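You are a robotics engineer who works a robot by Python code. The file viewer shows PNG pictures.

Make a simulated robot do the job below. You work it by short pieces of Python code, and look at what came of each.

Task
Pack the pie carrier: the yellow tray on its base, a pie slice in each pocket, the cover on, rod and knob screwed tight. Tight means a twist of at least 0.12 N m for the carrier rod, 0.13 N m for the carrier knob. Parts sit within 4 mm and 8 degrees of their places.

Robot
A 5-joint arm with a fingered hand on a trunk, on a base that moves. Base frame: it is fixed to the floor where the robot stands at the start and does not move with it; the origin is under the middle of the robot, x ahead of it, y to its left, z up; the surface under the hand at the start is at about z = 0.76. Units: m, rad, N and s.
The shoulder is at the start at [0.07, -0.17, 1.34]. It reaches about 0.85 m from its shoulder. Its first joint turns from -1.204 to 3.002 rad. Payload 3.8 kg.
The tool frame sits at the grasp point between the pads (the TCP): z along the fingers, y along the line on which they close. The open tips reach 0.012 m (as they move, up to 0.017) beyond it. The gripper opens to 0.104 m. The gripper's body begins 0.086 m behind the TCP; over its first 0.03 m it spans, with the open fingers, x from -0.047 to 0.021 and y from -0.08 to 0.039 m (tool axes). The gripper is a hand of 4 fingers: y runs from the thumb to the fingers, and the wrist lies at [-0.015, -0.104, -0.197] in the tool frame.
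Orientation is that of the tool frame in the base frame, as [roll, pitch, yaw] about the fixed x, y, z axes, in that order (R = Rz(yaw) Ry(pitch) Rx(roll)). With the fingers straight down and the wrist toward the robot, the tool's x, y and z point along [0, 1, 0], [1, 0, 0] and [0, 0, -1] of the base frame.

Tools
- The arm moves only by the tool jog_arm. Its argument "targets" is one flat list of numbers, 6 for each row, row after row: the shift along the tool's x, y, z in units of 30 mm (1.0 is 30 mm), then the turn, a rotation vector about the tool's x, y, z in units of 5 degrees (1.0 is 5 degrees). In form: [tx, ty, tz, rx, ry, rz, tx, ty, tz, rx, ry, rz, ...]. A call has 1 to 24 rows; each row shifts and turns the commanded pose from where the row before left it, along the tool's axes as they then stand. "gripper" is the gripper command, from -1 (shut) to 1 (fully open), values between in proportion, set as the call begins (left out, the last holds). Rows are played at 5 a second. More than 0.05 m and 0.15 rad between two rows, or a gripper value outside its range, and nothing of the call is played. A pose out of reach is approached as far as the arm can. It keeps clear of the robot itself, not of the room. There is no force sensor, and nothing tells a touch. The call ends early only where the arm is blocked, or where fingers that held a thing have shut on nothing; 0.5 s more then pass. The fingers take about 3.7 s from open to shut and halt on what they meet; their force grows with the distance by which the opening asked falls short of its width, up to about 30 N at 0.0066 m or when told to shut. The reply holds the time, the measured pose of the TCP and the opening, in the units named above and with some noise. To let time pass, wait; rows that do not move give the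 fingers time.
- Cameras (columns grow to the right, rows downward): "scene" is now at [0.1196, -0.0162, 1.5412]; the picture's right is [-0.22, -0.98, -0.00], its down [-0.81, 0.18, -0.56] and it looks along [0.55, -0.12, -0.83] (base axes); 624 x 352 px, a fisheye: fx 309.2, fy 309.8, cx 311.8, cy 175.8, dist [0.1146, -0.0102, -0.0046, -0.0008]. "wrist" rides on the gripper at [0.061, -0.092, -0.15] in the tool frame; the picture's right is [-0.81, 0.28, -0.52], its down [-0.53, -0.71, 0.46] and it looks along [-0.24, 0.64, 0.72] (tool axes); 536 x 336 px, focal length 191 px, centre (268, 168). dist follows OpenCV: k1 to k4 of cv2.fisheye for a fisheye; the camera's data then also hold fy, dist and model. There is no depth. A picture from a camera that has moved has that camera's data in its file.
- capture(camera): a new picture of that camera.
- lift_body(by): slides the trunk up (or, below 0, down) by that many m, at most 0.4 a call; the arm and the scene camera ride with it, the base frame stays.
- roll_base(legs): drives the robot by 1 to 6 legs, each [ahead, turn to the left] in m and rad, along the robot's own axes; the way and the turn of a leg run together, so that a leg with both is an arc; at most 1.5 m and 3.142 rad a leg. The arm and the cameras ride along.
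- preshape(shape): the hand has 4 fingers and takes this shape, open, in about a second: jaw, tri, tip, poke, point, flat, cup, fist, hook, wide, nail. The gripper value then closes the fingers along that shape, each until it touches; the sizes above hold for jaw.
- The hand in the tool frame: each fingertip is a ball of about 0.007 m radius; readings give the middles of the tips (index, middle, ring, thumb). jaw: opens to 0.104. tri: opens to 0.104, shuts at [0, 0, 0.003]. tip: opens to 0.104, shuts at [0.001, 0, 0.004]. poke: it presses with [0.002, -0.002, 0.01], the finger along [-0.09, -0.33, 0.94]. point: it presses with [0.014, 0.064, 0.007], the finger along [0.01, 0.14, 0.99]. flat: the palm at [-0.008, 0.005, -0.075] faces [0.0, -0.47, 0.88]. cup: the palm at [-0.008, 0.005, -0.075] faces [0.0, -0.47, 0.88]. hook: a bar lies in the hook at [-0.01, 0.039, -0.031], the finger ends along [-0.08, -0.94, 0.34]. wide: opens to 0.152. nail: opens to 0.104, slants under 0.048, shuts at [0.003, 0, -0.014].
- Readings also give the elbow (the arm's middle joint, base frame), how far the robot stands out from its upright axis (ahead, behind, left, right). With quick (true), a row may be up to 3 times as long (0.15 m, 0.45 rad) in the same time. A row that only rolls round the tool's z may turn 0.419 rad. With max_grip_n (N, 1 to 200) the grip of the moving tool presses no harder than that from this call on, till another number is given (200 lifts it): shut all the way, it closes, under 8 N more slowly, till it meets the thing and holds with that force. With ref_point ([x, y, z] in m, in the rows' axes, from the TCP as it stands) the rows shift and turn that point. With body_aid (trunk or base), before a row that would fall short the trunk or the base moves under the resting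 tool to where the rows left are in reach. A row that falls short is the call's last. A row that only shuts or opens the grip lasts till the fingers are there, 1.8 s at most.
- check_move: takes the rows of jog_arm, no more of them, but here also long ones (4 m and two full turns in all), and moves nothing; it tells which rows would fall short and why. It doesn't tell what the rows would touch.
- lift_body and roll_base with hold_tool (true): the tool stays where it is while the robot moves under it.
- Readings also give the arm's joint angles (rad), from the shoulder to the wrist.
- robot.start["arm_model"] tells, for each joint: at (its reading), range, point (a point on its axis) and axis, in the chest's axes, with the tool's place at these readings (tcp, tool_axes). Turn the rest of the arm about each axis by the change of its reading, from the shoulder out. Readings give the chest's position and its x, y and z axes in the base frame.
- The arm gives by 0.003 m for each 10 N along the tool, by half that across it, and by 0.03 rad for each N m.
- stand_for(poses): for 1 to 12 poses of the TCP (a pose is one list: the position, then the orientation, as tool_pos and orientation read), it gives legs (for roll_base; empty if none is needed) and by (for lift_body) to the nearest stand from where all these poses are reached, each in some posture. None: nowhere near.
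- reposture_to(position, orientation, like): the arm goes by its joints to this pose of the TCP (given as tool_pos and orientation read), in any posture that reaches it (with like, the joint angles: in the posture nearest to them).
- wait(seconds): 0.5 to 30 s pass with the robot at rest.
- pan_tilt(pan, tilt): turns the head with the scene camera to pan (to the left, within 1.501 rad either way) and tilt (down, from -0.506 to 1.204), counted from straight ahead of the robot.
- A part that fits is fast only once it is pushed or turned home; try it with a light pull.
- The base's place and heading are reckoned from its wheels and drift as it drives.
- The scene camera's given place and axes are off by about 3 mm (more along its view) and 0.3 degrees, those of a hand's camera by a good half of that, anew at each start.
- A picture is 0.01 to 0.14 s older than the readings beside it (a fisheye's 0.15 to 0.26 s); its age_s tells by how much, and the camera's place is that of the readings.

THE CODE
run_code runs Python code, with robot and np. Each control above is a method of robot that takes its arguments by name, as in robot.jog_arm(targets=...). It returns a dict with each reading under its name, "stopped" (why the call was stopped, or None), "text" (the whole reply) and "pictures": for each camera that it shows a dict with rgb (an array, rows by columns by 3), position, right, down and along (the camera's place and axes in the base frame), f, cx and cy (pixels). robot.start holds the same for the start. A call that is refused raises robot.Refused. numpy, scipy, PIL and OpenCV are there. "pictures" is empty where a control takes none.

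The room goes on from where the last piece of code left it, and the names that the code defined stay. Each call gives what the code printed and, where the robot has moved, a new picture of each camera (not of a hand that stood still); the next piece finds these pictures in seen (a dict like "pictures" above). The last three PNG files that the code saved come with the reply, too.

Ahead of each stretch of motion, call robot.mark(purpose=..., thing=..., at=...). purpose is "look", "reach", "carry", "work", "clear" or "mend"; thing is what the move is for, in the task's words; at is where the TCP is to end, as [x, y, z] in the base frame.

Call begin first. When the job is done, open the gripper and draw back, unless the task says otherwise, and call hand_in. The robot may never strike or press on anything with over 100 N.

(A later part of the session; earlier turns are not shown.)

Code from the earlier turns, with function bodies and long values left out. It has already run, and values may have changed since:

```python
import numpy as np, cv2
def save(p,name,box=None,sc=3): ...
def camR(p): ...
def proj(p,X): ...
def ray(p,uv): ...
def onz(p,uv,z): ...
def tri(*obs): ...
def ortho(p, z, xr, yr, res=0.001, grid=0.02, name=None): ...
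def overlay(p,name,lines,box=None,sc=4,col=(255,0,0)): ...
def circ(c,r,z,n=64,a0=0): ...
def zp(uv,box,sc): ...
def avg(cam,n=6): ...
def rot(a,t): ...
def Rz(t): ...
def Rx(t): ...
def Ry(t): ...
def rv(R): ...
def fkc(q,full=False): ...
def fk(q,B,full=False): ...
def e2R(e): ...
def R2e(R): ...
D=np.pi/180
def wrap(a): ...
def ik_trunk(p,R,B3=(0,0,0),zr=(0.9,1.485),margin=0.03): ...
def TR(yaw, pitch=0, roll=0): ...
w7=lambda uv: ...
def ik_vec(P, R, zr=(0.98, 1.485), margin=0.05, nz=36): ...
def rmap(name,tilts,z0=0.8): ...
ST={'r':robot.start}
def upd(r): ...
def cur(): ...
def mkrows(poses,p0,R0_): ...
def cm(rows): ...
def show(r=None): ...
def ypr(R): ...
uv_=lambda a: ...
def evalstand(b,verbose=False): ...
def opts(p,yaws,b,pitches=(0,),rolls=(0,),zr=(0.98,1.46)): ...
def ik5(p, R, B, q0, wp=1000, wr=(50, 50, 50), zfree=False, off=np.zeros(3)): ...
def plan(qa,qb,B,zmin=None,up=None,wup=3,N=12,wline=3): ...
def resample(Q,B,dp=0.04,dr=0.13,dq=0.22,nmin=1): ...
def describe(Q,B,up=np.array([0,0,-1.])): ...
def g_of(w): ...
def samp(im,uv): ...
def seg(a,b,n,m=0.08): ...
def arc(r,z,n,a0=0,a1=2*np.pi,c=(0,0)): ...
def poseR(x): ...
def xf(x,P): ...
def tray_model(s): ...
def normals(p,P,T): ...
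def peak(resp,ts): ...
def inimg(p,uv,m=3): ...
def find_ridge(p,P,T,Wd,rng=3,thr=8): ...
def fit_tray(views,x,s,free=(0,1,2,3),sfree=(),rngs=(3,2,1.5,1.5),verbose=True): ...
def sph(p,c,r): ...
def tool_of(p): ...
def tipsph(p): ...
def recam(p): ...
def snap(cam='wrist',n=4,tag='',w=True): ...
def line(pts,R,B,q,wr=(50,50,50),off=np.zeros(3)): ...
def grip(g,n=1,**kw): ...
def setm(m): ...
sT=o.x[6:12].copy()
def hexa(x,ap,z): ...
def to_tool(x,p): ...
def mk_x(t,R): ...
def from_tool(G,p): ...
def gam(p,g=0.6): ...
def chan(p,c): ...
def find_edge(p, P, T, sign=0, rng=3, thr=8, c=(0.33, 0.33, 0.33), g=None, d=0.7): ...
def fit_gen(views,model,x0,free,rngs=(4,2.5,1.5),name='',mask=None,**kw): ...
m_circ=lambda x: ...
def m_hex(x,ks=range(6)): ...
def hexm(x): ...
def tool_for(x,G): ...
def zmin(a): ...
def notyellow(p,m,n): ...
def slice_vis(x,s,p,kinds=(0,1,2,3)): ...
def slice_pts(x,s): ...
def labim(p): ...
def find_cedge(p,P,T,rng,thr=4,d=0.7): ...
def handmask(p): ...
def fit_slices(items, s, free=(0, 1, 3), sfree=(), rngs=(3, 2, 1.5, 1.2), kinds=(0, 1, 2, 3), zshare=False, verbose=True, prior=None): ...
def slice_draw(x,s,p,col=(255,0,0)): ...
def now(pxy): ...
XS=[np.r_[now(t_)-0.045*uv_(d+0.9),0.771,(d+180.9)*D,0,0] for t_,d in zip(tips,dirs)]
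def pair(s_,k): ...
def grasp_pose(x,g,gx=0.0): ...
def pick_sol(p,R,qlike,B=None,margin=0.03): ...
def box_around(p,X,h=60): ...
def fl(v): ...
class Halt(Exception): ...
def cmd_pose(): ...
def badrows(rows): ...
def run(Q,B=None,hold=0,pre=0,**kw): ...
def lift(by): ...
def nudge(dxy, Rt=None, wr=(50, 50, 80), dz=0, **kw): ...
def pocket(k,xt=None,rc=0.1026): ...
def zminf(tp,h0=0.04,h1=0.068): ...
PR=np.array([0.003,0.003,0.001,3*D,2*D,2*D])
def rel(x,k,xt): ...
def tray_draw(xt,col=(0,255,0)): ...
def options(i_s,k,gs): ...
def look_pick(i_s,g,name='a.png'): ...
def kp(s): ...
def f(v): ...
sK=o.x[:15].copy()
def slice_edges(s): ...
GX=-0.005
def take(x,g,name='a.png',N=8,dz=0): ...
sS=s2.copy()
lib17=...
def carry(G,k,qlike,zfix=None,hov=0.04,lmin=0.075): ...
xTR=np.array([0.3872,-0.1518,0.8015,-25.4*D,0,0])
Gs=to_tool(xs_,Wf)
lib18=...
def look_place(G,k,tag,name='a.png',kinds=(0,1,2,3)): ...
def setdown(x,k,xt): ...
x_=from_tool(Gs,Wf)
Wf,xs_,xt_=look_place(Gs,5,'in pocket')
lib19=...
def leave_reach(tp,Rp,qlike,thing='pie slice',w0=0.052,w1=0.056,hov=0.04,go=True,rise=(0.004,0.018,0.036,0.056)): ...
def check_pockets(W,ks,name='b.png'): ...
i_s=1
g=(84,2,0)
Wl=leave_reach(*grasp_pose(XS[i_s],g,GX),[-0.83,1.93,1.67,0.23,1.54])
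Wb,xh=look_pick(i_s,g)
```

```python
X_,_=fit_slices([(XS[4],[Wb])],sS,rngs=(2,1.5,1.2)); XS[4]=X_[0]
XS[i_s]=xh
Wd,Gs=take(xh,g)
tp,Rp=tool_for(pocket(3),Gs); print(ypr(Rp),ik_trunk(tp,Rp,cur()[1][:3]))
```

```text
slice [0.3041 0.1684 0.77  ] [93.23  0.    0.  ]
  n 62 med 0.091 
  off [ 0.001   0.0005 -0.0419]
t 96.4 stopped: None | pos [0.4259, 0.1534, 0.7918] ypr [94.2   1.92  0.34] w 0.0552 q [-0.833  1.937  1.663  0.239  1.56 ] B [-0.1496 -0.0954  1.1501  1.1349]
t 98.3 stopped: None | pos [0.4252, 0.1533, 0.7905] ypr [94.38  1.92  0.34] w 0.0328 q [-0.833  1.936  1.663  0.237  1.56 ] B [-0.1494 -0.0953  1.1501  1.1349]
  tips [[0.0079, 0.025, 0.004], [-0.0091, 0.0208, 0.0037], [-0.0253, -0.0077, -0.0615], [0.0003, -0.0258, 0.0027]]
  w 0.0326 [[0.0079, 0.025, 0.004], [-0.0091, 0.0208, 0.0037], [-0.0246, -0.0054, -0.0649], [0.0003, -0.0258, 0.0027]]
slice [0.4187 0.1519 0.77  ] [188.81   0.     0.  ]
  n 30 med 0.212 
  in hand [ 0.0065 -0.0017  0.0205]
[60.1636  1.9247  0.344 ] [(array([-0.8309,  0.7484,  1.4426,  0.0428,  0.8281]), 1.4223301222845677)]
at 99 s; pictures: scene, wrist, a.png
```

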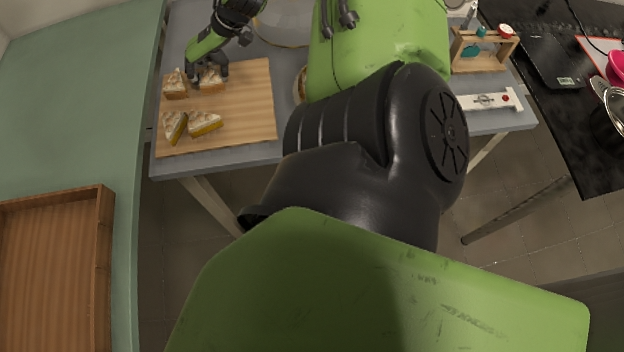

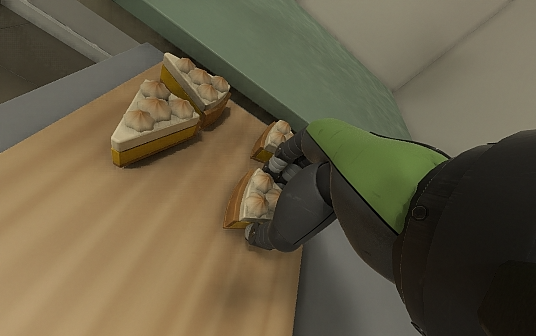

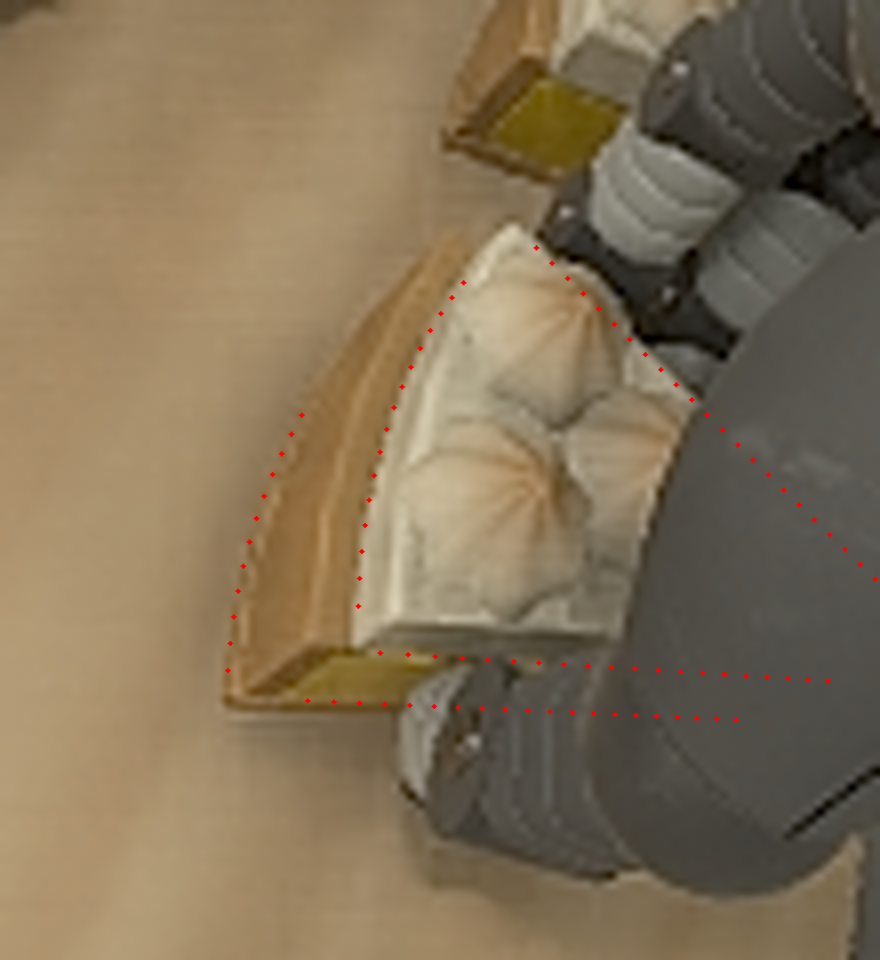

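```python
lib20=r'''
def over_pocket(G,k):
    W,x,xt=look_place(G,k,'over pocket','b.png'); d=pocket(k,xt)[:3]-x[:3]
    if np.hypot(d[0],d[1])>0.006: raise Halt('off the pocket')
    G=to_tool(x,W); lift(d[2]+0.011)
    W,x,xt=look_place(G,k,'over pocket low'); return W,G,x,xt
'''
open('lib20.py','w').write(lib20); exec(lib20)
carry(Gs,3,[-0.83,0.75,1.44,0.04,0.83])
Wf,Gs,xs_,xt_=over_pocket(Gs,3)
```

```text
place [ 0.3215 -0.1201  0.8017] [60.1636  1.9247  0.344 ] [-0.8309  0.7484  1.4426  0.0428  0.8281] 1.4223301222845677 rot err [-0.0051 -0.0161  0.0012]
[-0.85  1.89  1.66  0.22  1.53] tcp [0.425 0.141 1.105] ypr [94.  2.  0.] tilt 0 wrist [0.45 0.03 1.3 ] elbow [ 0.37 -0.14  1.51]
[-0.92  1.62  1.66  0.14  1.33] tcp [0.419 0.058 1.029] ypr [87.  2.  0.] tilt 0 wrist [ 0.43 -0.05  1.22] elbow [ 0.36 -0.21  1.45]
[-0.94  1.3   1.63  0.08  1.14] tcp [ 0.396 -0.028  0.959] ypr [77.  2.  0.] tilt 0 wrist [ 0.39 -0.14  1.15] elbow [ 0.31 -0.29  1.38]
[-0.89  0.93  1.53  0.04  0.94] tcp [ 0.352 -0.098  0.884] ypr [65.  2.  0.] tilt 0 wrist [ 0.32 -0.21  1.08] elbow [ 0.23 -0.34  1.31]
t 102.9 stopped: None | pos [0.4243, 0.153, 1.1191] ypr [94.39  2.1   0.06] w 0.0321 q [-0.833  1.93   1.669  0.23   1.55 ] B [-0.1493 -0.0953  1.1501  1.4643]
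t 106.4 stopped: None | pos [0.3205, -0.1194, 0.8446] ypr [60.16  1.58  0.46] w 0.0312 q [-0.84   0.757  1.461  0.028  0.836] B [-0.1495 -0.0946  1.1501  1.4626]
  err mm [-1.3  0.8  0.7] deg [-0.24  0.29 -0.  ]
  w 0.0312 [[0.0078, 0.025, 0.0035], [-0.0091, 0.0208, 0.0037], [-0.0254, -0.0041, -0.0651], [0.0003, -0.0258, 0.0027]]
tray [ 0.3865 -0.1521  0.8013] yaw,tilt [-25.49   0.     0.  ] n 99 med 0.12 
slice [ 0.3141 -0.1176  0.8241] [154.53  -0.24   0.27]
  n 29 med 0.147 
  to pocket: radial 0.7, side -0.3, up 43.1 mm, yaw 0.1 deg, tilt [-0.2  0.3]
  to pocket: radial 0.5, side 0.0, up 43.1 mm, yaw 0.0 deg, tilt [-0.2  0.3]
t 107.8 stopped: None | pos [0.3219, -0.1186, 0.8121] ypr [60.17  1.52  0.17] w 0.0312 q [-0.836  0.756  1.457  0.03   0.834] B [-0.1499 -0.0959  1.1501  1.4308]
  w 0.0312 [[0.0078, 0.025, 0.0035], [-0.0091, 0.0208, 0.0037], [-0.0254, -0.0041, -0.0651], [0.0003, -0.0258, 0.0027]]
tray [ 0.3859 -0.1525  0.8029] yaw,tilt [-25.21   0.     0.  ] n 90 med 0.206 
slice [ 0.3156 -0.1183  0.7916] [155.31  -0.43   0.05]
  n 31 med 0.225 
  to pocket: radial -1.4, side -1.5, up 9.0 mm, yaw -0.2 deg, tilt [-0.4  0.1]
  to pocket: radial -1.3, side -1.0, up 9.0 mm, yaw 0.5 deg, tilt [-0.4  0.1]
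at 108 s; pictures: scene, wrist, b.png, a.png
```

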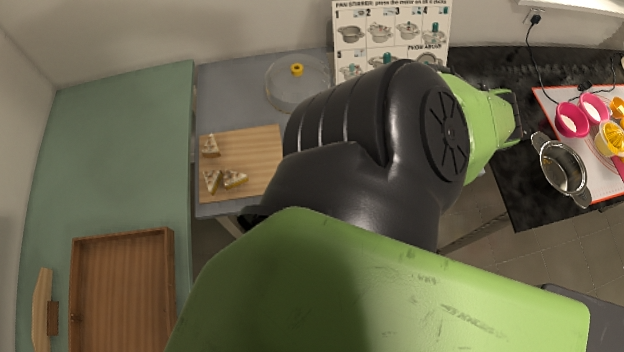

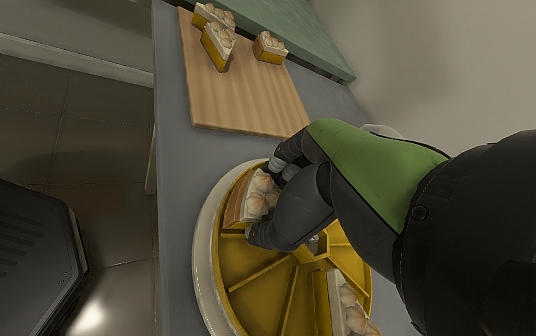

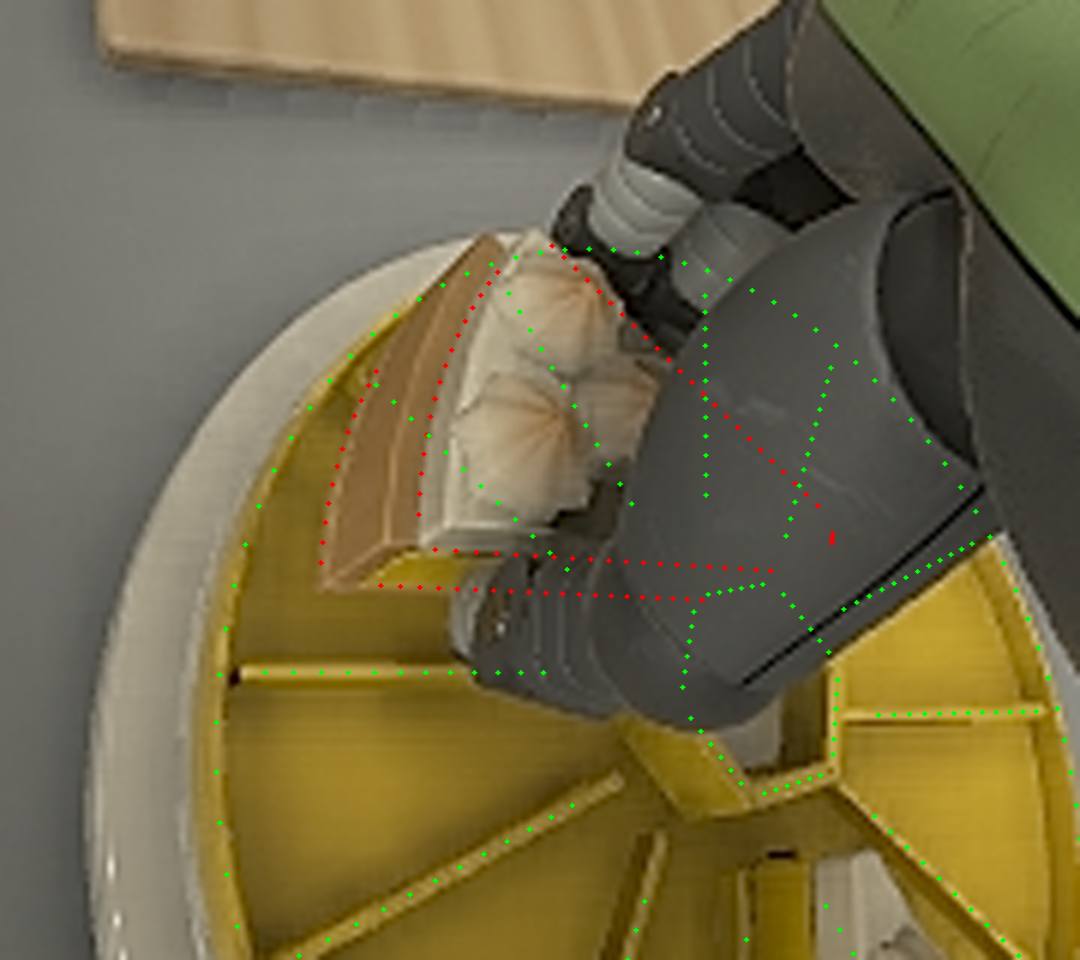

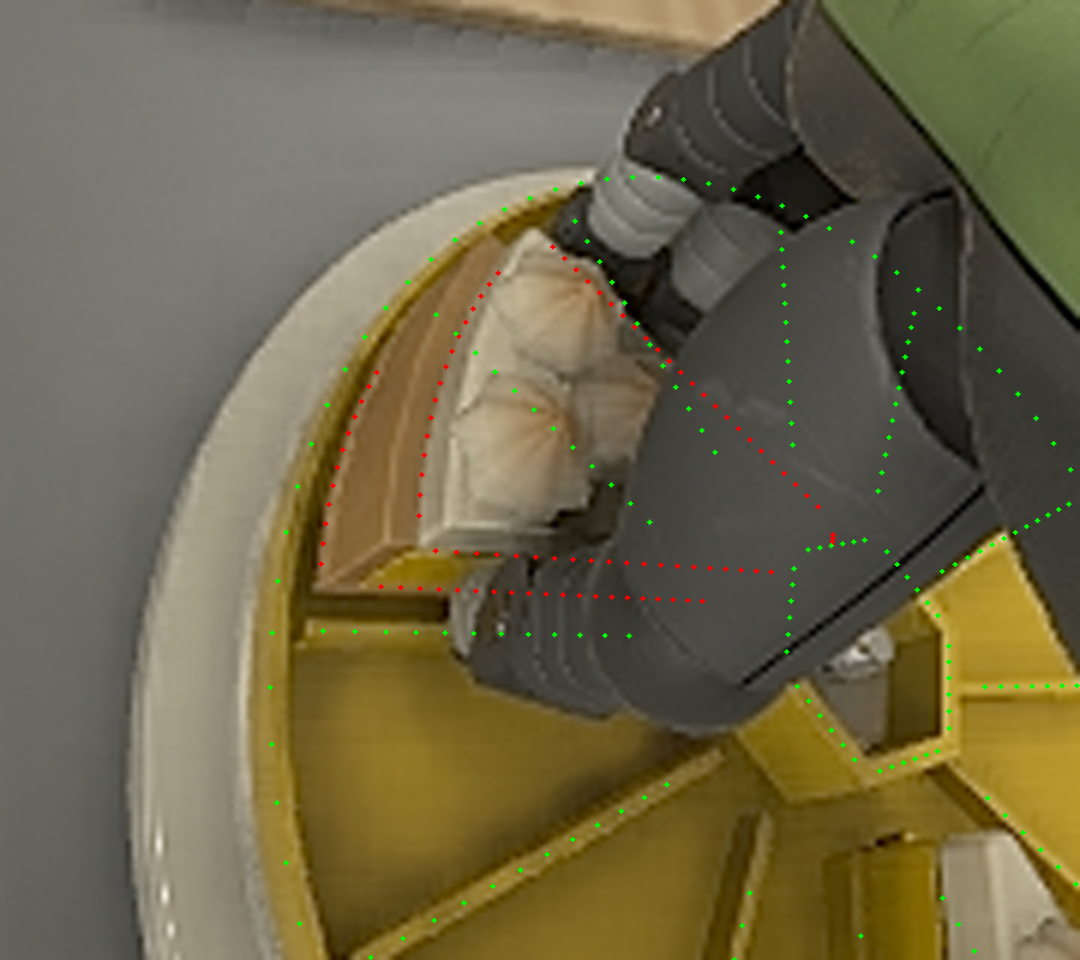

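```python
lib20+=r'''
_find_ridge=find_ridge if '_find_ridge' not in globals() else _find_ridge
def find_ridge(p,P,T,Wd,rng=3,thr=8):
    m,n,ok=_find_ridge(p,P,T,Wd,rng,thr)
    if NORIM[0]: ok[-90:]=False
    return m,n,ok
NORIM=[True]
'''
open('lib20.py','w').write(lib20); exec(lib20)
xTR=np.array([0.3868,-0.152,0.8013,-25.35*D,0,0])
xt_,_=fit_tray([Wf],xTR,sT,free=(0,1,2,3),rngs=(2,1.5,1.2)); rel(xs_,3,xt_)
xt_,_=fit_tray([Wf],xTR,sT,free=(0,1,3),rngs=(2,1.5,1.2)); rel(xs_,3,xt_)
overlay(gam(Wf,.75),'b.png',tray_draw(xt_),(170,130,380,336),5)
```

```text
tray [ 0.3866 -0.1525  0.8025] yaw,tilt [-25.28   0.     0.  ] n 75 med 0.149 
  to pocket: radial -0.8, side -0.9, up 9.4 mm, yaw 0.2 deg, tilt [-0.4  0.1]
tray [ 0.3878 -0.1524  0.8013] yaw,tilt [-25.3   0.    0. ] n 74 med 0.156 
  to pocket: radial 0.2, side -0.3, up 10.6 mm, yaw 0.2 deg, tilt [-0.4  0.1]
at 108 s; pictures: b.png
```

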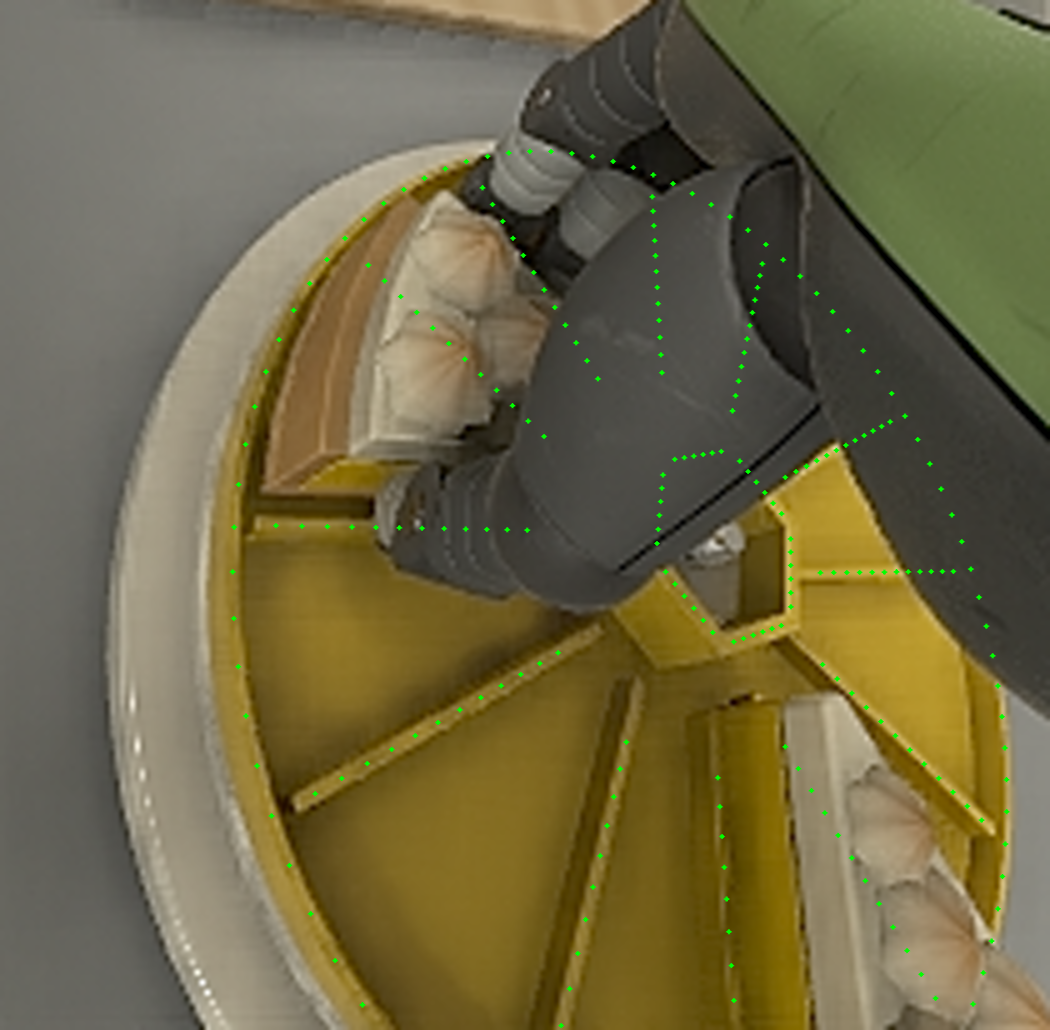

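```python
xt_[:3]=[0.3873,-0.1524,0.8017]
setdown(xs_,3,xt_)
Wf,xs_,xt_=look_place(Gs,3,'in pocket',kinds=(0,1,3))
options(2,1,[(y,2,r_) for y in(84,88) for r_ in(0,5,8)]); print()
options(4,0,[(y,2,r_) for y in(-84,-88) for r_ in(-8,-5,0)]);print();options(4,4,[(y,2,r_) for y in(-84,-88) for r_ in(-8,-5,0)])
```

```text
rot err [ 0.4021 -1.1743 -0.1971]
t 109.4 stopped: None | pos [0.3217, -0.1208, 0.8022] ypr [59.95  2.55 -0.17] w 0.0312 q [-0.805  0.717  1.405  0.063  0.792] B [-0.1493 -0.0954  1.1501  1.4313]
  err mm [ 1.1 -1.   1.7] deg [-0.05  0.18  0.06]
  w 0.0312 [[0.0078, 0.025, 0.0035], [-0.0091, 0.0208, 0.0037], [-0.0254, -0.0041, -0.0651], [0.0003, -0.0258, 0.0027]]
tray [ 0.3866 -0.1532  0.8017] yaw,tilt [-25.29   0.     0.  ] n 69 med 0.109 
slice [ 0.316  -0.1189  0.7816] [152.81   0.29  -0.76]
  n 13 med 0.077 
  to pocket: radial -0.6, side -1.1, up 0.2 mm, yaw -0.4 deg, tilt [ 0.3 -0.8]
  to pocket: radial -1.0, side -0.8, up 0.2 mm, yaw -1.9 deg, tilt [ 0.3 -0.8]
(84, 2, 0) [(array([-0.76,  2.22,  1.7 ,  0.13,  1.97]), 1.056)] -> [(array([-0.06,  0.56,  0.94, -1.28,  2.14]), 1.46)]
(84, 2, 5) [(array([-0.73,  2.21,  1.65,  0.27,  2.02]), 1.038)] -> [(array([-0.17,  0.59,  1.11, -1.31,  2.24]), 1.443)]
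(84, 2, 8) [(array([-0.7 ,  2.2 ,  1.61,  0.36,  2.05]), 1.024)] -> [(array([-0.23,  0.61,  1.22, -1.33,  2.3 ]), 1.429)]
(88, 2, 0) [(array([-0.74,  2.22,  1.68,  0.21,  1.92]), 1.046)] -> [(array([-0.11,  0.58,  1.03, -1.28,  2.11]), 1.453)]
(88, 2, 5) [(array([-0.71,  2.21,  1.61,  0.36,  1.98]), 1.026)] -> [(array([-0.21,  0.6 ,  1.18, -1.3 ,  2.21]), 1.435)]
(88, 2, 8) [(array([-0.68,  2.21,  1.57,  0.45,  2.01]), 1.01)] -> [(array([-0.27,  0.63,  1.28, -1.31,  2.27]), 1.422)]

(-84, 2, -8) [(array([-0.95,  2.41,  1.61,  1.03,  0.43]), 1.088)] -> [(array([-0.84,  1.  ,  1.13,  0.38,  0.85]), 1.377)]
(-84, 2, -5) [(array([-0.97,  2.44,  1.58,  1.06,  0.47]), 1.088)] -> [(array([-0.88,  1.04,  1.13,  0.42,  0.92]), 1.365)]
(-84, 2, 0) [(array([-1.01,  2.5 ,  1.54,  1.11,  0.53]), 1.089)] -> [(array([-0.92,  1.1 ,  1.11,  0.52,  1.03]), 1.348)]
(-88, 2, -8) [(array([-0.93,  2.38,  1.63,  1.  ,  0.49]), 1.085)] -> [(array([-0.81,  0.96,  1.12,  0.33,  0.87]), 1.386)]
(-88, 2, -5) [(array([-0.94,  2.41,  1.61,  1.03,  0.53]), 1.083)] -> [(array([-0.85,  1.01,  1.13,  0.37,  0.94]), 1.374)]
(-88, 2, 0) [(array([-0.97,  2.47,  1.57,  1.09,  0.59]), 1.081)] -> [(array([-0.89,  1.07,  1.11,  0.47,  1.06]), 1.356)]

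(-84, 2, -8) [(array([-0.95,  2.41,  1.61,  1.03,  0.43]), 1.088)] -> [(array([-0.52,  0.55,  1.44, -1.38,  2.13]), 1.449)]
(-84, 2, -5) [(array([-0.97,  2.44,  1.58,  1.06,  0.47]), 1.088)] -> [(array([-0.58,  0.58,  1.53, -1.39,  2.2 ]), 1.434)]
(-84, 2, 0) [(array([-1.01,  2.5 ,  1.54,  1.11,  0.53]), 1.089)] -> [(array([-0.69,  0.64,  1.69, -1.4 ,  2.33]), 1.405)]
(-88, 2, -8) [(array([-0.93,  2.38,  1.63,  1.  ,  0.49]), 1.085)] -> [(array([-0.45,  0.52,  1.33, -1.36,  2.15]), 1.468)]
(-88, 2, -5) [(array([-0.94,  2.41,  1.61,  1.03,  0.53]), 1.083)] -> [(array([-0.52,  0.54,  1.43, -1.37,  2.22]), 1.453)]
(-88, 2, 0) [(array([-0.97,  2.47,  1.57,  1.09,  0.59]), 1.081)] -> [(array([-0.63,  0.6 ,  1.6 , -1.39,  2.34]), 1.422)]
at 110 s; pictures: scene, wrist, a.png
```

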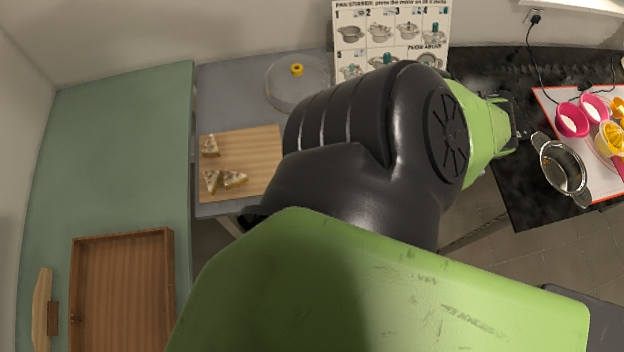

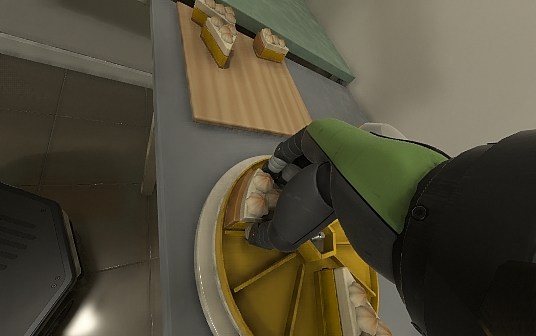

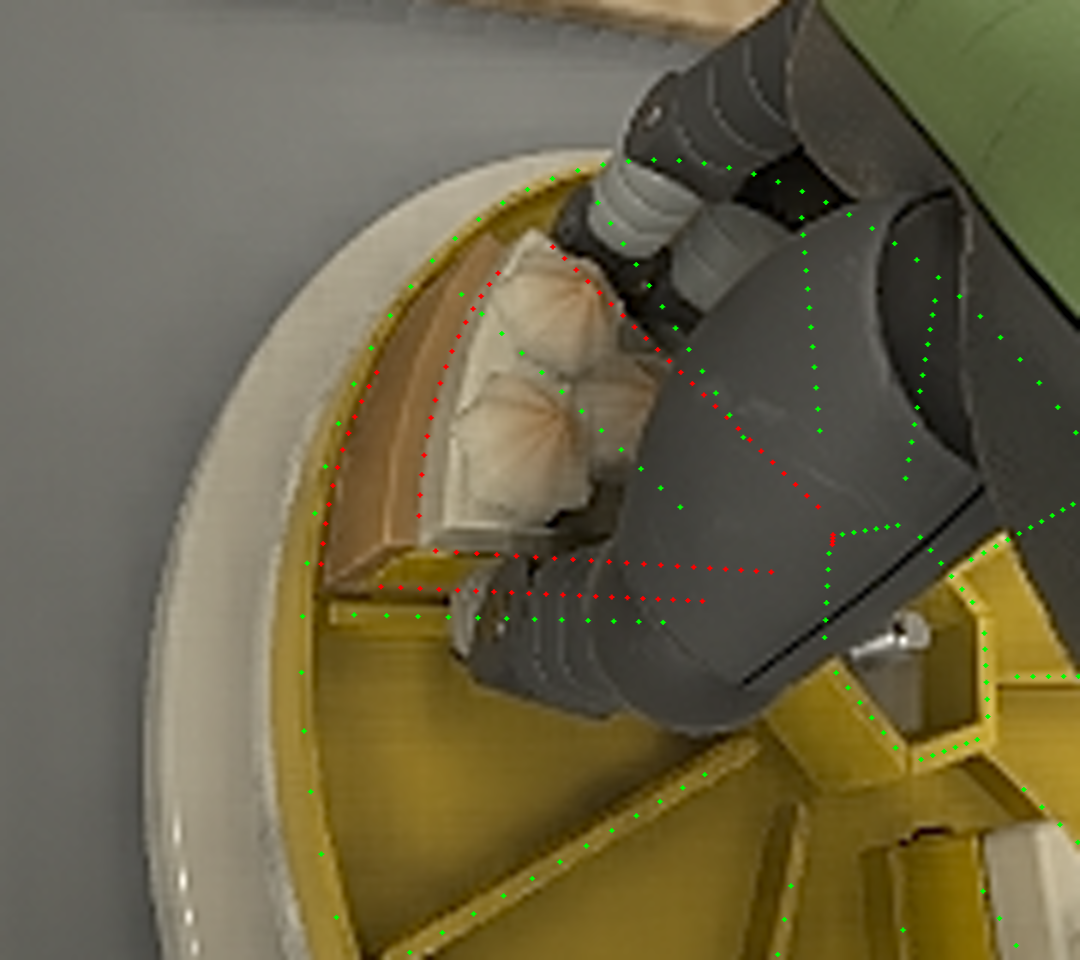

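```python
lib20+=r'''
def lift(by):
    n=int(np.ceil(abs(by)/0.399))
    for i in range(n):
        r=upd(robot.lift_body(by=float(by/n))); show()
        if r['stopped']: raise Halt(r['text'])
    return r
'''
open('lib20.py','w').write(lib20); exec(lib20)
i_s=2;k_p=1;g=(85,2,3)
Wl=leave_reach(*grasp_pose(XS[i_s],g,GX),[-0.74,2.21,1.67,0.22,2.0])
check_pockets(Wl,[3,5])
Wb,xh=look_pick(i_s,g)
```

```text
pick [-0.7335  2.2111  1.6693  0.2261  1.9883] 1.0438526280950295
  rise rot [-3.9388  5.6363  2.3182] [0.0003 0.0006 0.055 ]
[-0.99  1.01  1.65 -0.04  1.09] tcp [ 0.328 -0.105  0.867] ypr [63. -3.  4.] tilt 5 wrist [ 0.31 -0.2   1.07] elbow [ 0.24 -0.34  1.31]
[-0.95  1.28  1.7   0.05  1.31] tcp [ 0.361 -0.016  0.931] ypr [71.  2.  9.] tilt 9 wrist [ 0.37 -0.13  1.12] elbow [ 0.31 -0.29  1.35]
[-0.89  1.57  1.72  0.12  1.52] tcp [0.387 0.07  1.002] ypr [77.  3. 11.] tilt 11 wrist [ 0.41 -0.05  1.19] elbow [ 0.35 -0.22  1.41]
[-0.82  1.87  1.72  0.18  1.74] tcp [0.405 0.15  1.08 ] ypr [83.  3.  9.] tilt 9 wrist [0.44 0.03 1.27] elbow [ 0.37 -0.15  1.48]
[-0.74  2.16  1.68  0.22  1.95] tcp [0.416 0.226 1.165] ypr [86.  2.  4.] tilt 5 wrist [0.44 0.11 1.36] elbow [ 0.35 -0.08  1.55]
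t 111.9 stopped: None | pos [0.3221, -0.1211, 0.8582] ypr [62.41 -3.7   2.7 ] w 0.0521 q [-0.993  0.976  1.637 -0.059  1.054] B [-0.1491 -0.0956  1.1501  1.4315]
  err mm [ 0.2 -0.9  1. ] deg [-0.15 -0.11  0.12]
t 115.2 stopped: None | pos [0.4171, 0.2382, 1.1813] ypr [86.24  2.04  3.15] w 0.0556 q [-0.73   2.211  1.667  0.234  1.988] B [-0.1502 -0.0952  1.1501  1.4311]
  err mm [-0.4  0.2  1.3] deg [0.05 0.17 0.22]
t 119.5 stopped: None | pos [0.4177, 0.2394, 0.8312] ypr [86.24  2.04  3.15] w 0.0556 q [-0.73   2.211  1.665  0.236  1.988] B [-0.1488 -0.0951  1.1501  1.0805]
tray [ 0.3861 -0.1537  0.8029] yaw,tilt [-25.38   0.     0.  ] n 75 med 0.138 
slice [ 0.314  -0.1192  0.7826] [153.64   0.     0.  ]
  n 37 med 0.21 
  to pocket: radial 0.4, side -0.2, up 0.0 mm, yaw -1.0 deg, tilt [0. 0.]
slice [ 0.3922 -0.2339  0.7826] [-85.18   0.     0.  ]
  n 40 med 0.203 
  to pocket: radial 0.9, side -0.4, up 0.0 mm, yaw 0.2 deg, tilt [0. 0.]
slice [0.4109 0.2384 0.77  ] [180.63   0.     0.  ]
  n 45 med 0.198 
  was [0.4112 0.2382] 181.02522412652831
  to go [-0.0008 -0.0007 -0.039 ]
at 120 s; pictures: scene, wrist, b.png, a.png
```

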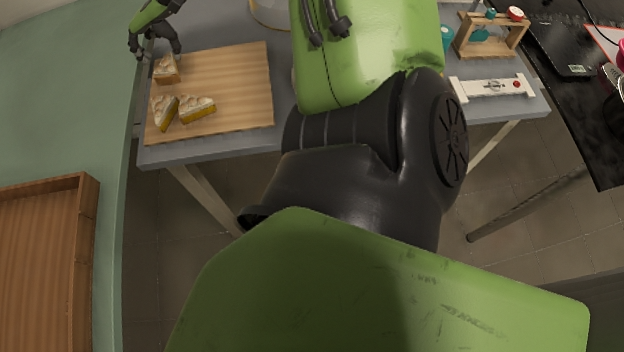

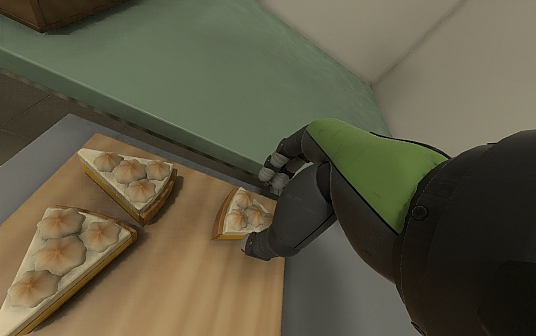

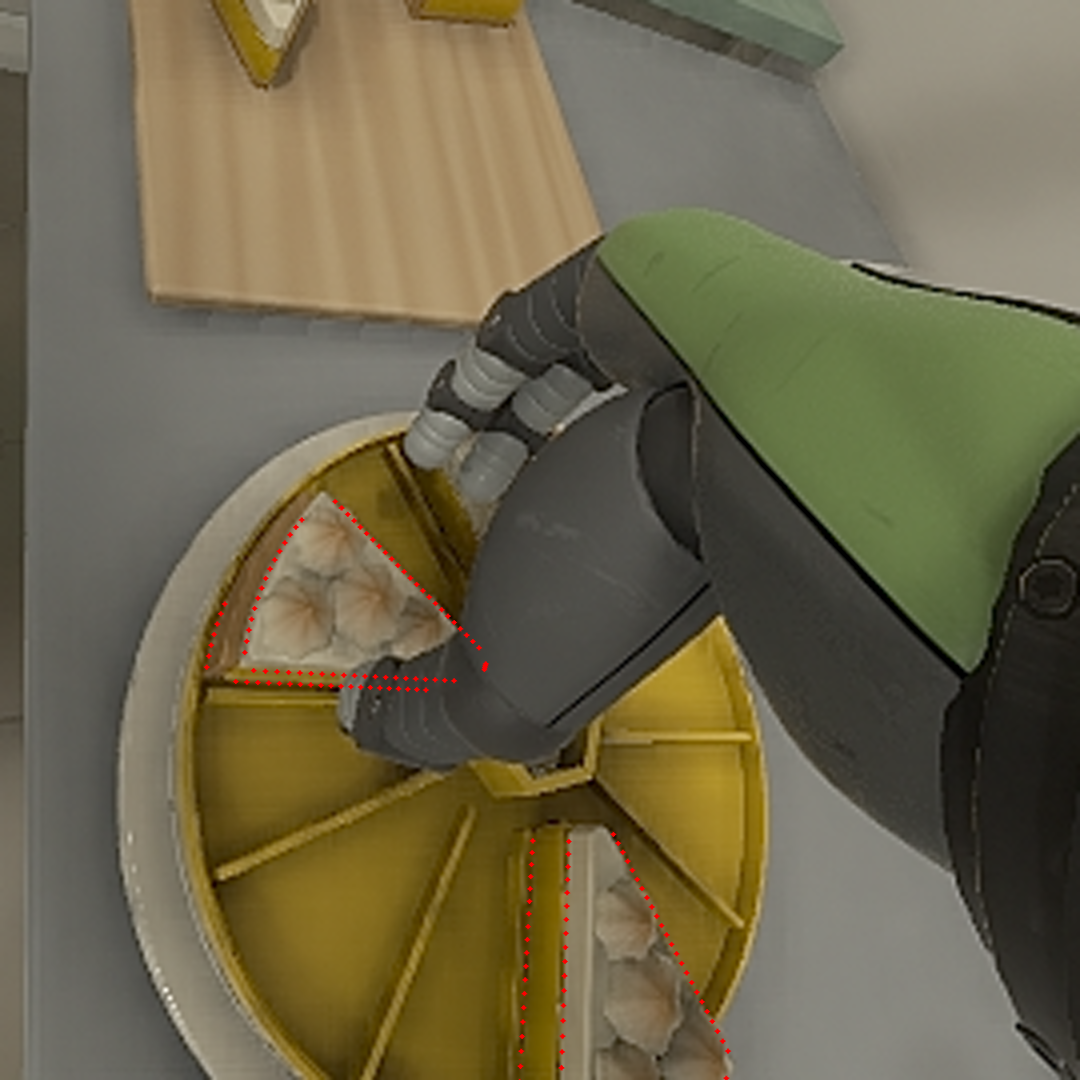

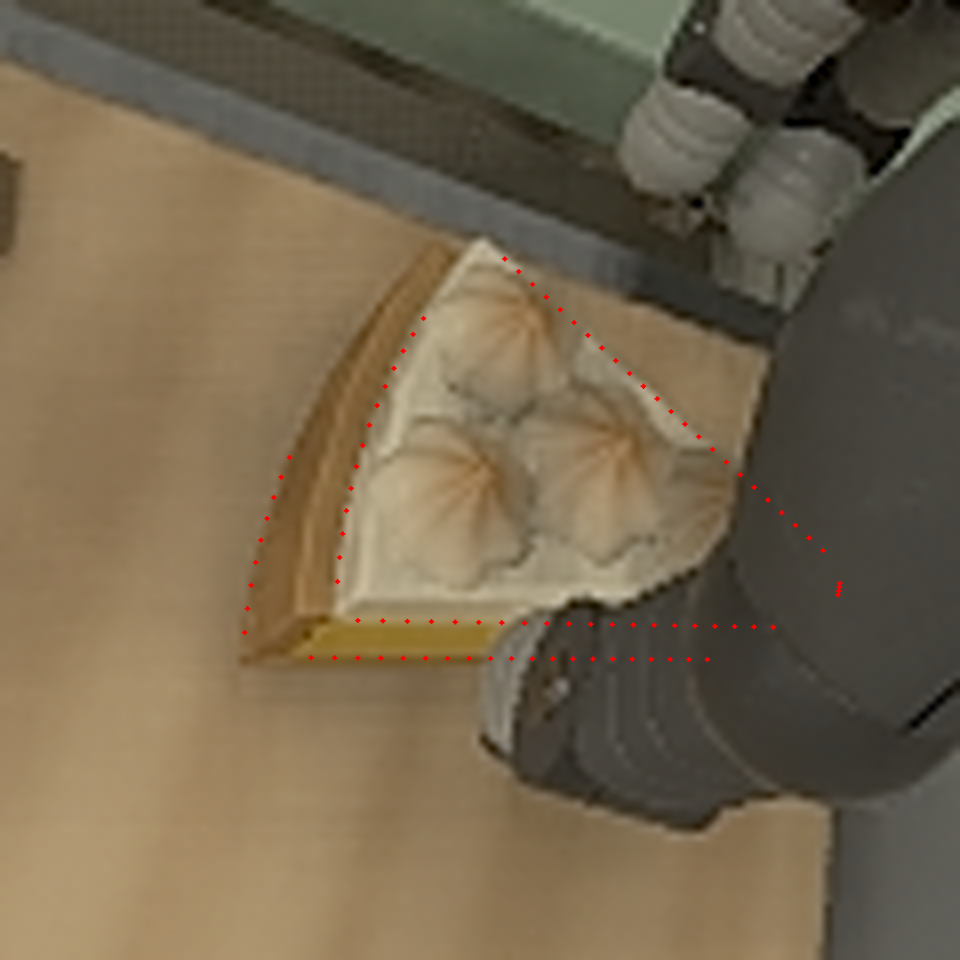

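```python
X_,_=fit_slices([(XS[4],[Wb]),(XS[5],[Wb])],sS,rngs=(3,2,1.5,1.2)); XS[4],XS[5]=X_
XS[i_s]=xh
Wd,Gs=take(xh,g)
tp,Rp=tool_for(pocket(1),Gs); print(ypr(Rp),ik_trunk(tp,Rp,cur()[1][:3]))
for z in(1.40,1.42,1.44):
    qq_=ik5(tp,Rp,np.r_[cur()[1][:3],z],np.array([-0.15,0.59,1.1,-1.3,2.2])); print(z,qq_,ypr(fk(qq_,cur()[1])[1]))
```

```text
slice [0.3046 0.1682 0.77  ] [92.87  0.    0.  ]
slice [0.3105 0.227  0.77  ] [359.87   0.     0.  ]
  n 129 med 0.161 
  off [-0.0008 -0.0007 -0.039 ]
t 121.1 stopped: None | pos [0.4169, 0.2375, 0.7911] ypr [86.25  2.04  3.1 ] w 0.0556 q [-0.731  2.211  1.667  0.232  1.986] B [-0.1506 -0.0956  1.1501  1.0442]
t 123.8 stopped: None | pos [0.4177, 0.2379, 0.7917] ypr [86.19  1.98  3.04] w 0.0316 q [-0.733  2.21   1.667  0.23   1.986] B [-0.1503 -0.0955  1.1501  1.0442]
  tips [[0.0094, 0.0229, 0.0038], [-0.0076, 0.019, 0.0035], [-0.0243, -0.0043, -0.0647], [-0.0002, -0.0281, 0.0029]]
  w 0.0305 [[0.0094, 0.0229, 0.0038], [-0.0091, 0.0189, 0.0047], [-0.0253, -0.0039, -0.0645], [-0.0003, -0.0268, 0.0029]]
slice [0.4102 0.2407 0.77  ] [177.45   0.     0.  ]
  n 28 med 0.184 
  in hand [0.0065 0.0015 0.0223]
[-56.6104   1.9792   3.0385] [(array([-0.1778,  0.5949,  1.1372, -1.2982,  2.1603]), 1.4397965655138474)]
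1.4 [-0.2552  0.6444  1.3342 -1.4457  2.1994] [-56.1551   5.0557   3.9976]
1.42 [-0.2188  0.6188  1.24   -1.3737  2.1805] [-56.381    3.4926   3.5072]
1.44 [-0.177   0.5942  1.1355 -1.297   2.1599] [-56.6154   1.9463   3.0285]
at 124 s; pictures: scene, wrist, a.png
```

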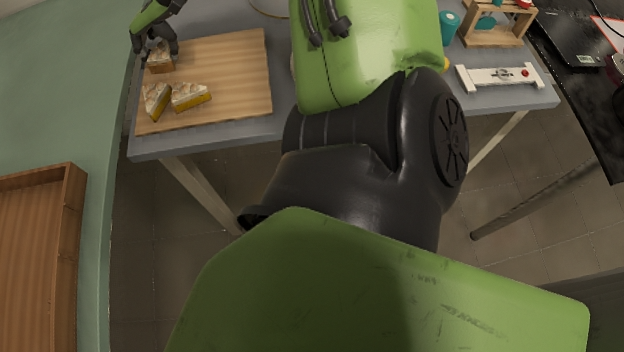

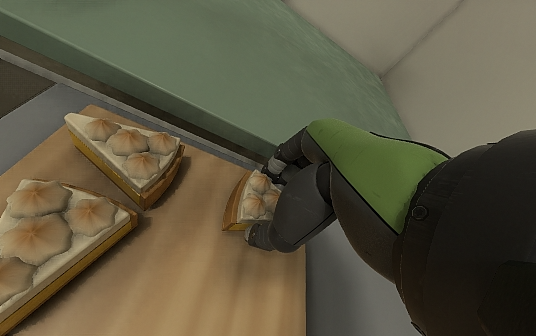

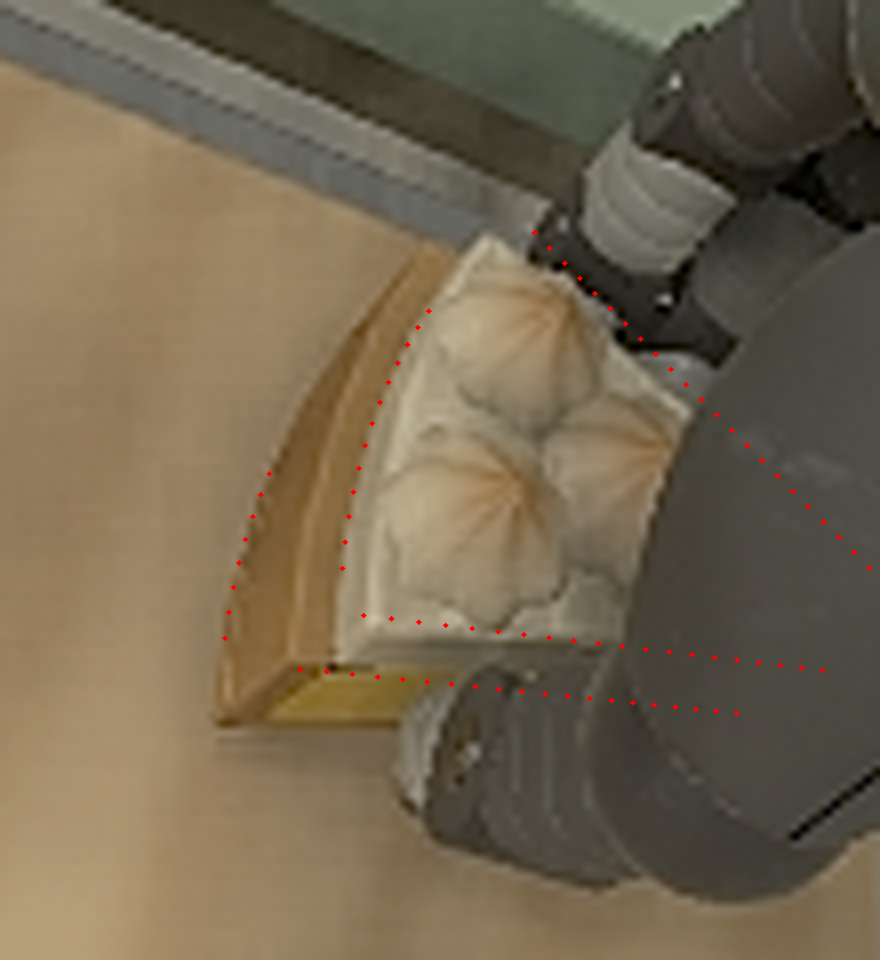

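```python
lib21=r'''
def escore(x,p,kinds=(0,1,2,3)):
    P,T=slice_pts(x,sS); uv,n=normals(p,P,T); L=labim(p); ok=slice_vis(x,sS,p,kinds)&inimg(p,uv)
    ok&=samp(handmask(p),uv)<0.1
    e=np.sqrt(sum((samp(L[...,c],uv+0.7*n)-samp(L[...,c],uv-0.7*n))**2 for c in range(3))); return np.minimum(e[ok],35).mean()
def refit(x0,p,kinds=(0,1,2,3)):
    C_=[x0+[dx,dy,0,da*D,0,0] for dx in np.arange(-4,4.1,1)*1e-3 for dy in np.arange(-4,4.1,1)*1e-3 for da in(-3,-1.5,0,1.5,3)]
    x=max(C_,key=lambda x:escore(x,p,kinds))
    (x,),_=fit_slices([(x,[p])],sS,rngs=(1.5,1.2,1.2),prior=PR*3,kinds=kinds); return x
'''
open('lib21.py','w').write(lib21); exec(lib21)
lib17=lib17.replace("(xd,),_=fit_slices([(x,[W])],sS,rngs=(4,3,2,1.5),prior=np.array([.01,.01,1,.2,1,1]))","xd=refit(x,W)").replace("abs(ST['r']['width']-0.0335)>0.004","abs(ST['r']['width']-0.0325)>0.0045"); open('lib17.py','w').write(lib17); exec(lib17)
xd=refit(xh,Wd); Gs=to_tool(xd,Wd); print(Gs[0])
K=kp(sK)
overlay(gam(Wd,.7),'a.png',slice_draw(xd,sS,Wd)+[(xf(xd,K[k]-[0.0012,0,-0.0005])[None],(0,0,255)) for k in('d2','d3+','d3-','mt+','mt-','cb+','ct+','ct-')],(195,140,305,260),8)
```

```text
slice [0.4102 0.2361 0.77  ] [181.27   0.     0.  ]
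  n 30 med 0.186 
[ 0.0062 -0.0031  0.0222]
at 124 s; pictures: a.png
```

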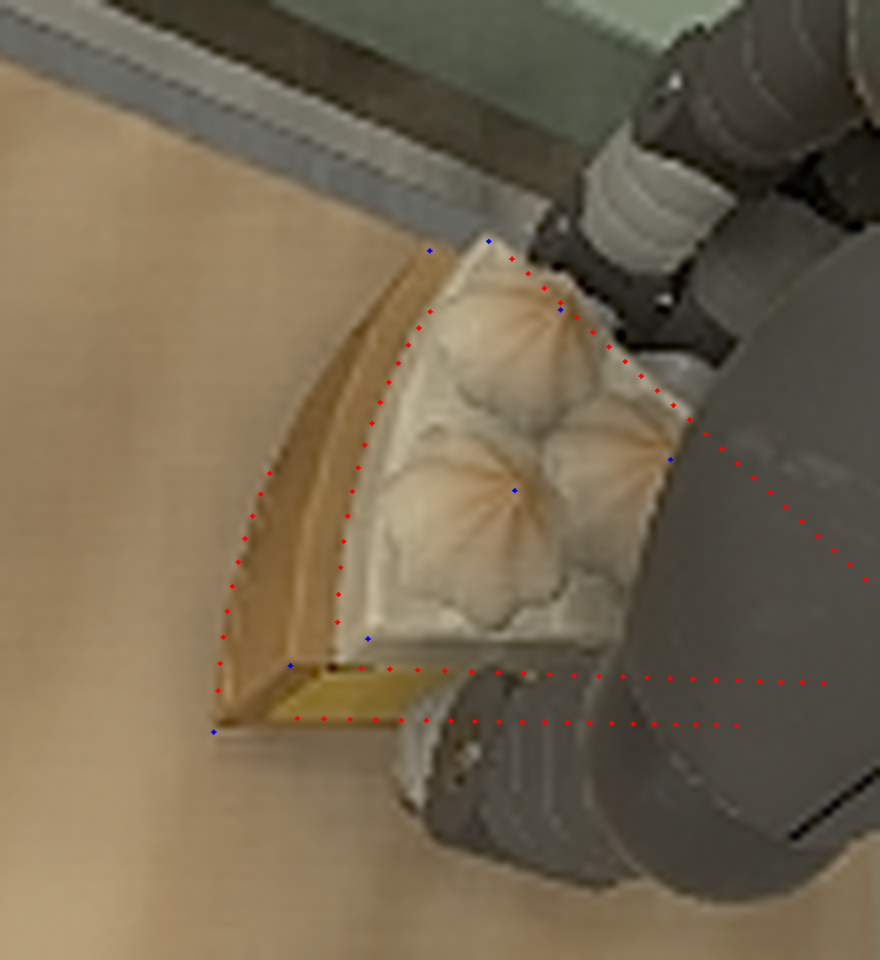

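```python
carry(Gs,1,[-0.15,0.59,1.1,-1.3,2.2],zfix=1.437)
Wf,Gs,xs_,xt_=over_pocket(Gs,1)
```

```text
place [ 0.447  -0.1125  0.8029] [-60.4242   1.9792   3.0385] [-0.1558  0.594   1.1154 -1.3357  2.1999] 1.437 rot err [-0.7147 -0.773   0.1758]
[-0.75  2.17  1.68  0.19  1.96] tcp [0.42  0.227 1.21 ] ypr [85.  2.  3.] tilt 0 wrist [0.44 0.11 1.4 ] elbow [ 0.35 -0.08  1.6 ]
[-0.85  1.91  1.73 -0.03  1.86] tcp [0.439 0.152 1.12 ] ypr [73.  2.  3.] tilt 0 wrist [0.43 0.04 1.31] elbow [ 0.37 -0.14  1.53]
[-0.89  1.6   1.75 -0.27  1.79] tcp [0.449 0.06  1.045] ypr [54.  2.  3.] tilt 0 wrist [ 0.4  -0.05  1.24] elbow [ 0.35 -0.22  1.46]
[-0.85  1.28  1.73 -0.5   1.77] tcp [ 0.452 -0.02   0.988] ypr [32.  2.  3.] tilt 0 wrist [ 0.37 -0.1   1.18] elbow [ 0.31 -0.28  1.39]
[-0.74  1.03  1.66 -0.72  1.8 ] tcp [ 0.454 -0.073  0.942] ypr [10.  3.  3.] tilt 1 wrist [ 0.35 -0.12  1.13] elbow [ 0.26 -0.31  1.33]
[-0.58  0.84  1.54 -0.93  1.87] tcp [ 0.455 -0.102  0.902] ypr [-12.   2.   3.] tilt 0 wrist [ 0.34 -0.1   1.09] elbow [ 0.22 -0.29  1.27]
[-0.39  0.7   1.37 -1.13  2.  ] tcp [ 0.454 -0.114  0.869] ypr [-34.   2.   3.] tilt 0 wrist [ 0.35 -0.07  1.06] elbow [ 0.2  -0.26  1.23]
[-0.19  0.61  1.15 -1.31  2.17] tcp [ 0.449 -0.113  0.846] ypr [-57.   3.   3.] tilt 1 wrist [ 0.36 -0.03  1.04] elbow [ 0.2 -0.2  1.2]
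t 127.1 stopped: None | pos [0.4172, 0.2375, 1.0064] ypr [86.36  2.09  3.1 ] w 0.0305 q [-0.733  2.208  1.667  0.232  1.984] B [-0.1492 -0.096   1.1501  1.2579]
t 130.1 stopped: None | pos [0.4178, 0.238, 1.224] ypr [86.24  2.15  3.21] w 0.0316 q [-0.731  2.21   1.667  0.234  1.984] B [-0.1491 -0.0959  1.1501  1.4752]
t 135.1 stopped: None | pos [0.4474, -0.1117, 0.8409] ypr [-60.39   3.07   3.39] w 0.0321 q [-0.155  0.593  1.115 -1.339  2.204] B [-0.1496 -0.0963  1.1501  1.4757]
  err mm [-0.9  1.  -0.1] deg [-0.06 -0.07 -0.12]
  w 0.0322 [[0.0091, 0.023, 0.0039], [-0.0078, 0.0181, 0.004], [-0.0253, -0.0039, -0.0645], [-0.0002, -0.027, 0.0031]]
tray [ 0.3858 -0.1533  0.7988] yaw,tilt [-25.34   0.     0.  ] n 45 med 0.096 
slice [ 0.4523 -0.1054  0.8189] [35.71 -0.72 -0.81]
  n 28 med 0.182 
  to pocket: radial 2.2, side 0.5, up 40.4 mm, yaw -0.1 deg, tilt [-0.7 -0.8]
  to pocket: radial 2.4, side 1.6, up 40.4 mm, yaw 1.0 deg, tilt [-0.7 -0.8]
t 136.6 stopped: None | pos [0.4486, -0.1132, 0.8119] ypr [-60.38   2.95   3.44] w 0.0322 q [-0.155  0.595  1.115 -1.337  2.203] B [-0.1502 -0.096   1.1501  1.4453]
  w 0.0322 [[0.0091, 0.023, 0.0039], [-0.0078, 0.0181, 0.004], [-0.0253, -0.0039, -0.0645], [-0.0002, -0.027, 0.0031]]
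tray [ 0.3878 -0.153   0.8015] yaw,tilt [-25.5   0.    0. ] n 37 med 0.084 
slice [ 0.4544 -0.1075  0.7897] [34.91 -0.65 -0.83]
  n 30 med 0.15 
  to pocket: radial 1.1, side 0.1, up 8.6 mm, yaw 0.8 deg, tilt [-0.6 -0.8]
  to pocket: radial 1.1, side -0.2, up 8.6 mm, yaw 0.4 deg, tilt [-0.6 -0.8]
at 137 s; pictures: scene, wrist, b.png, a.png
```

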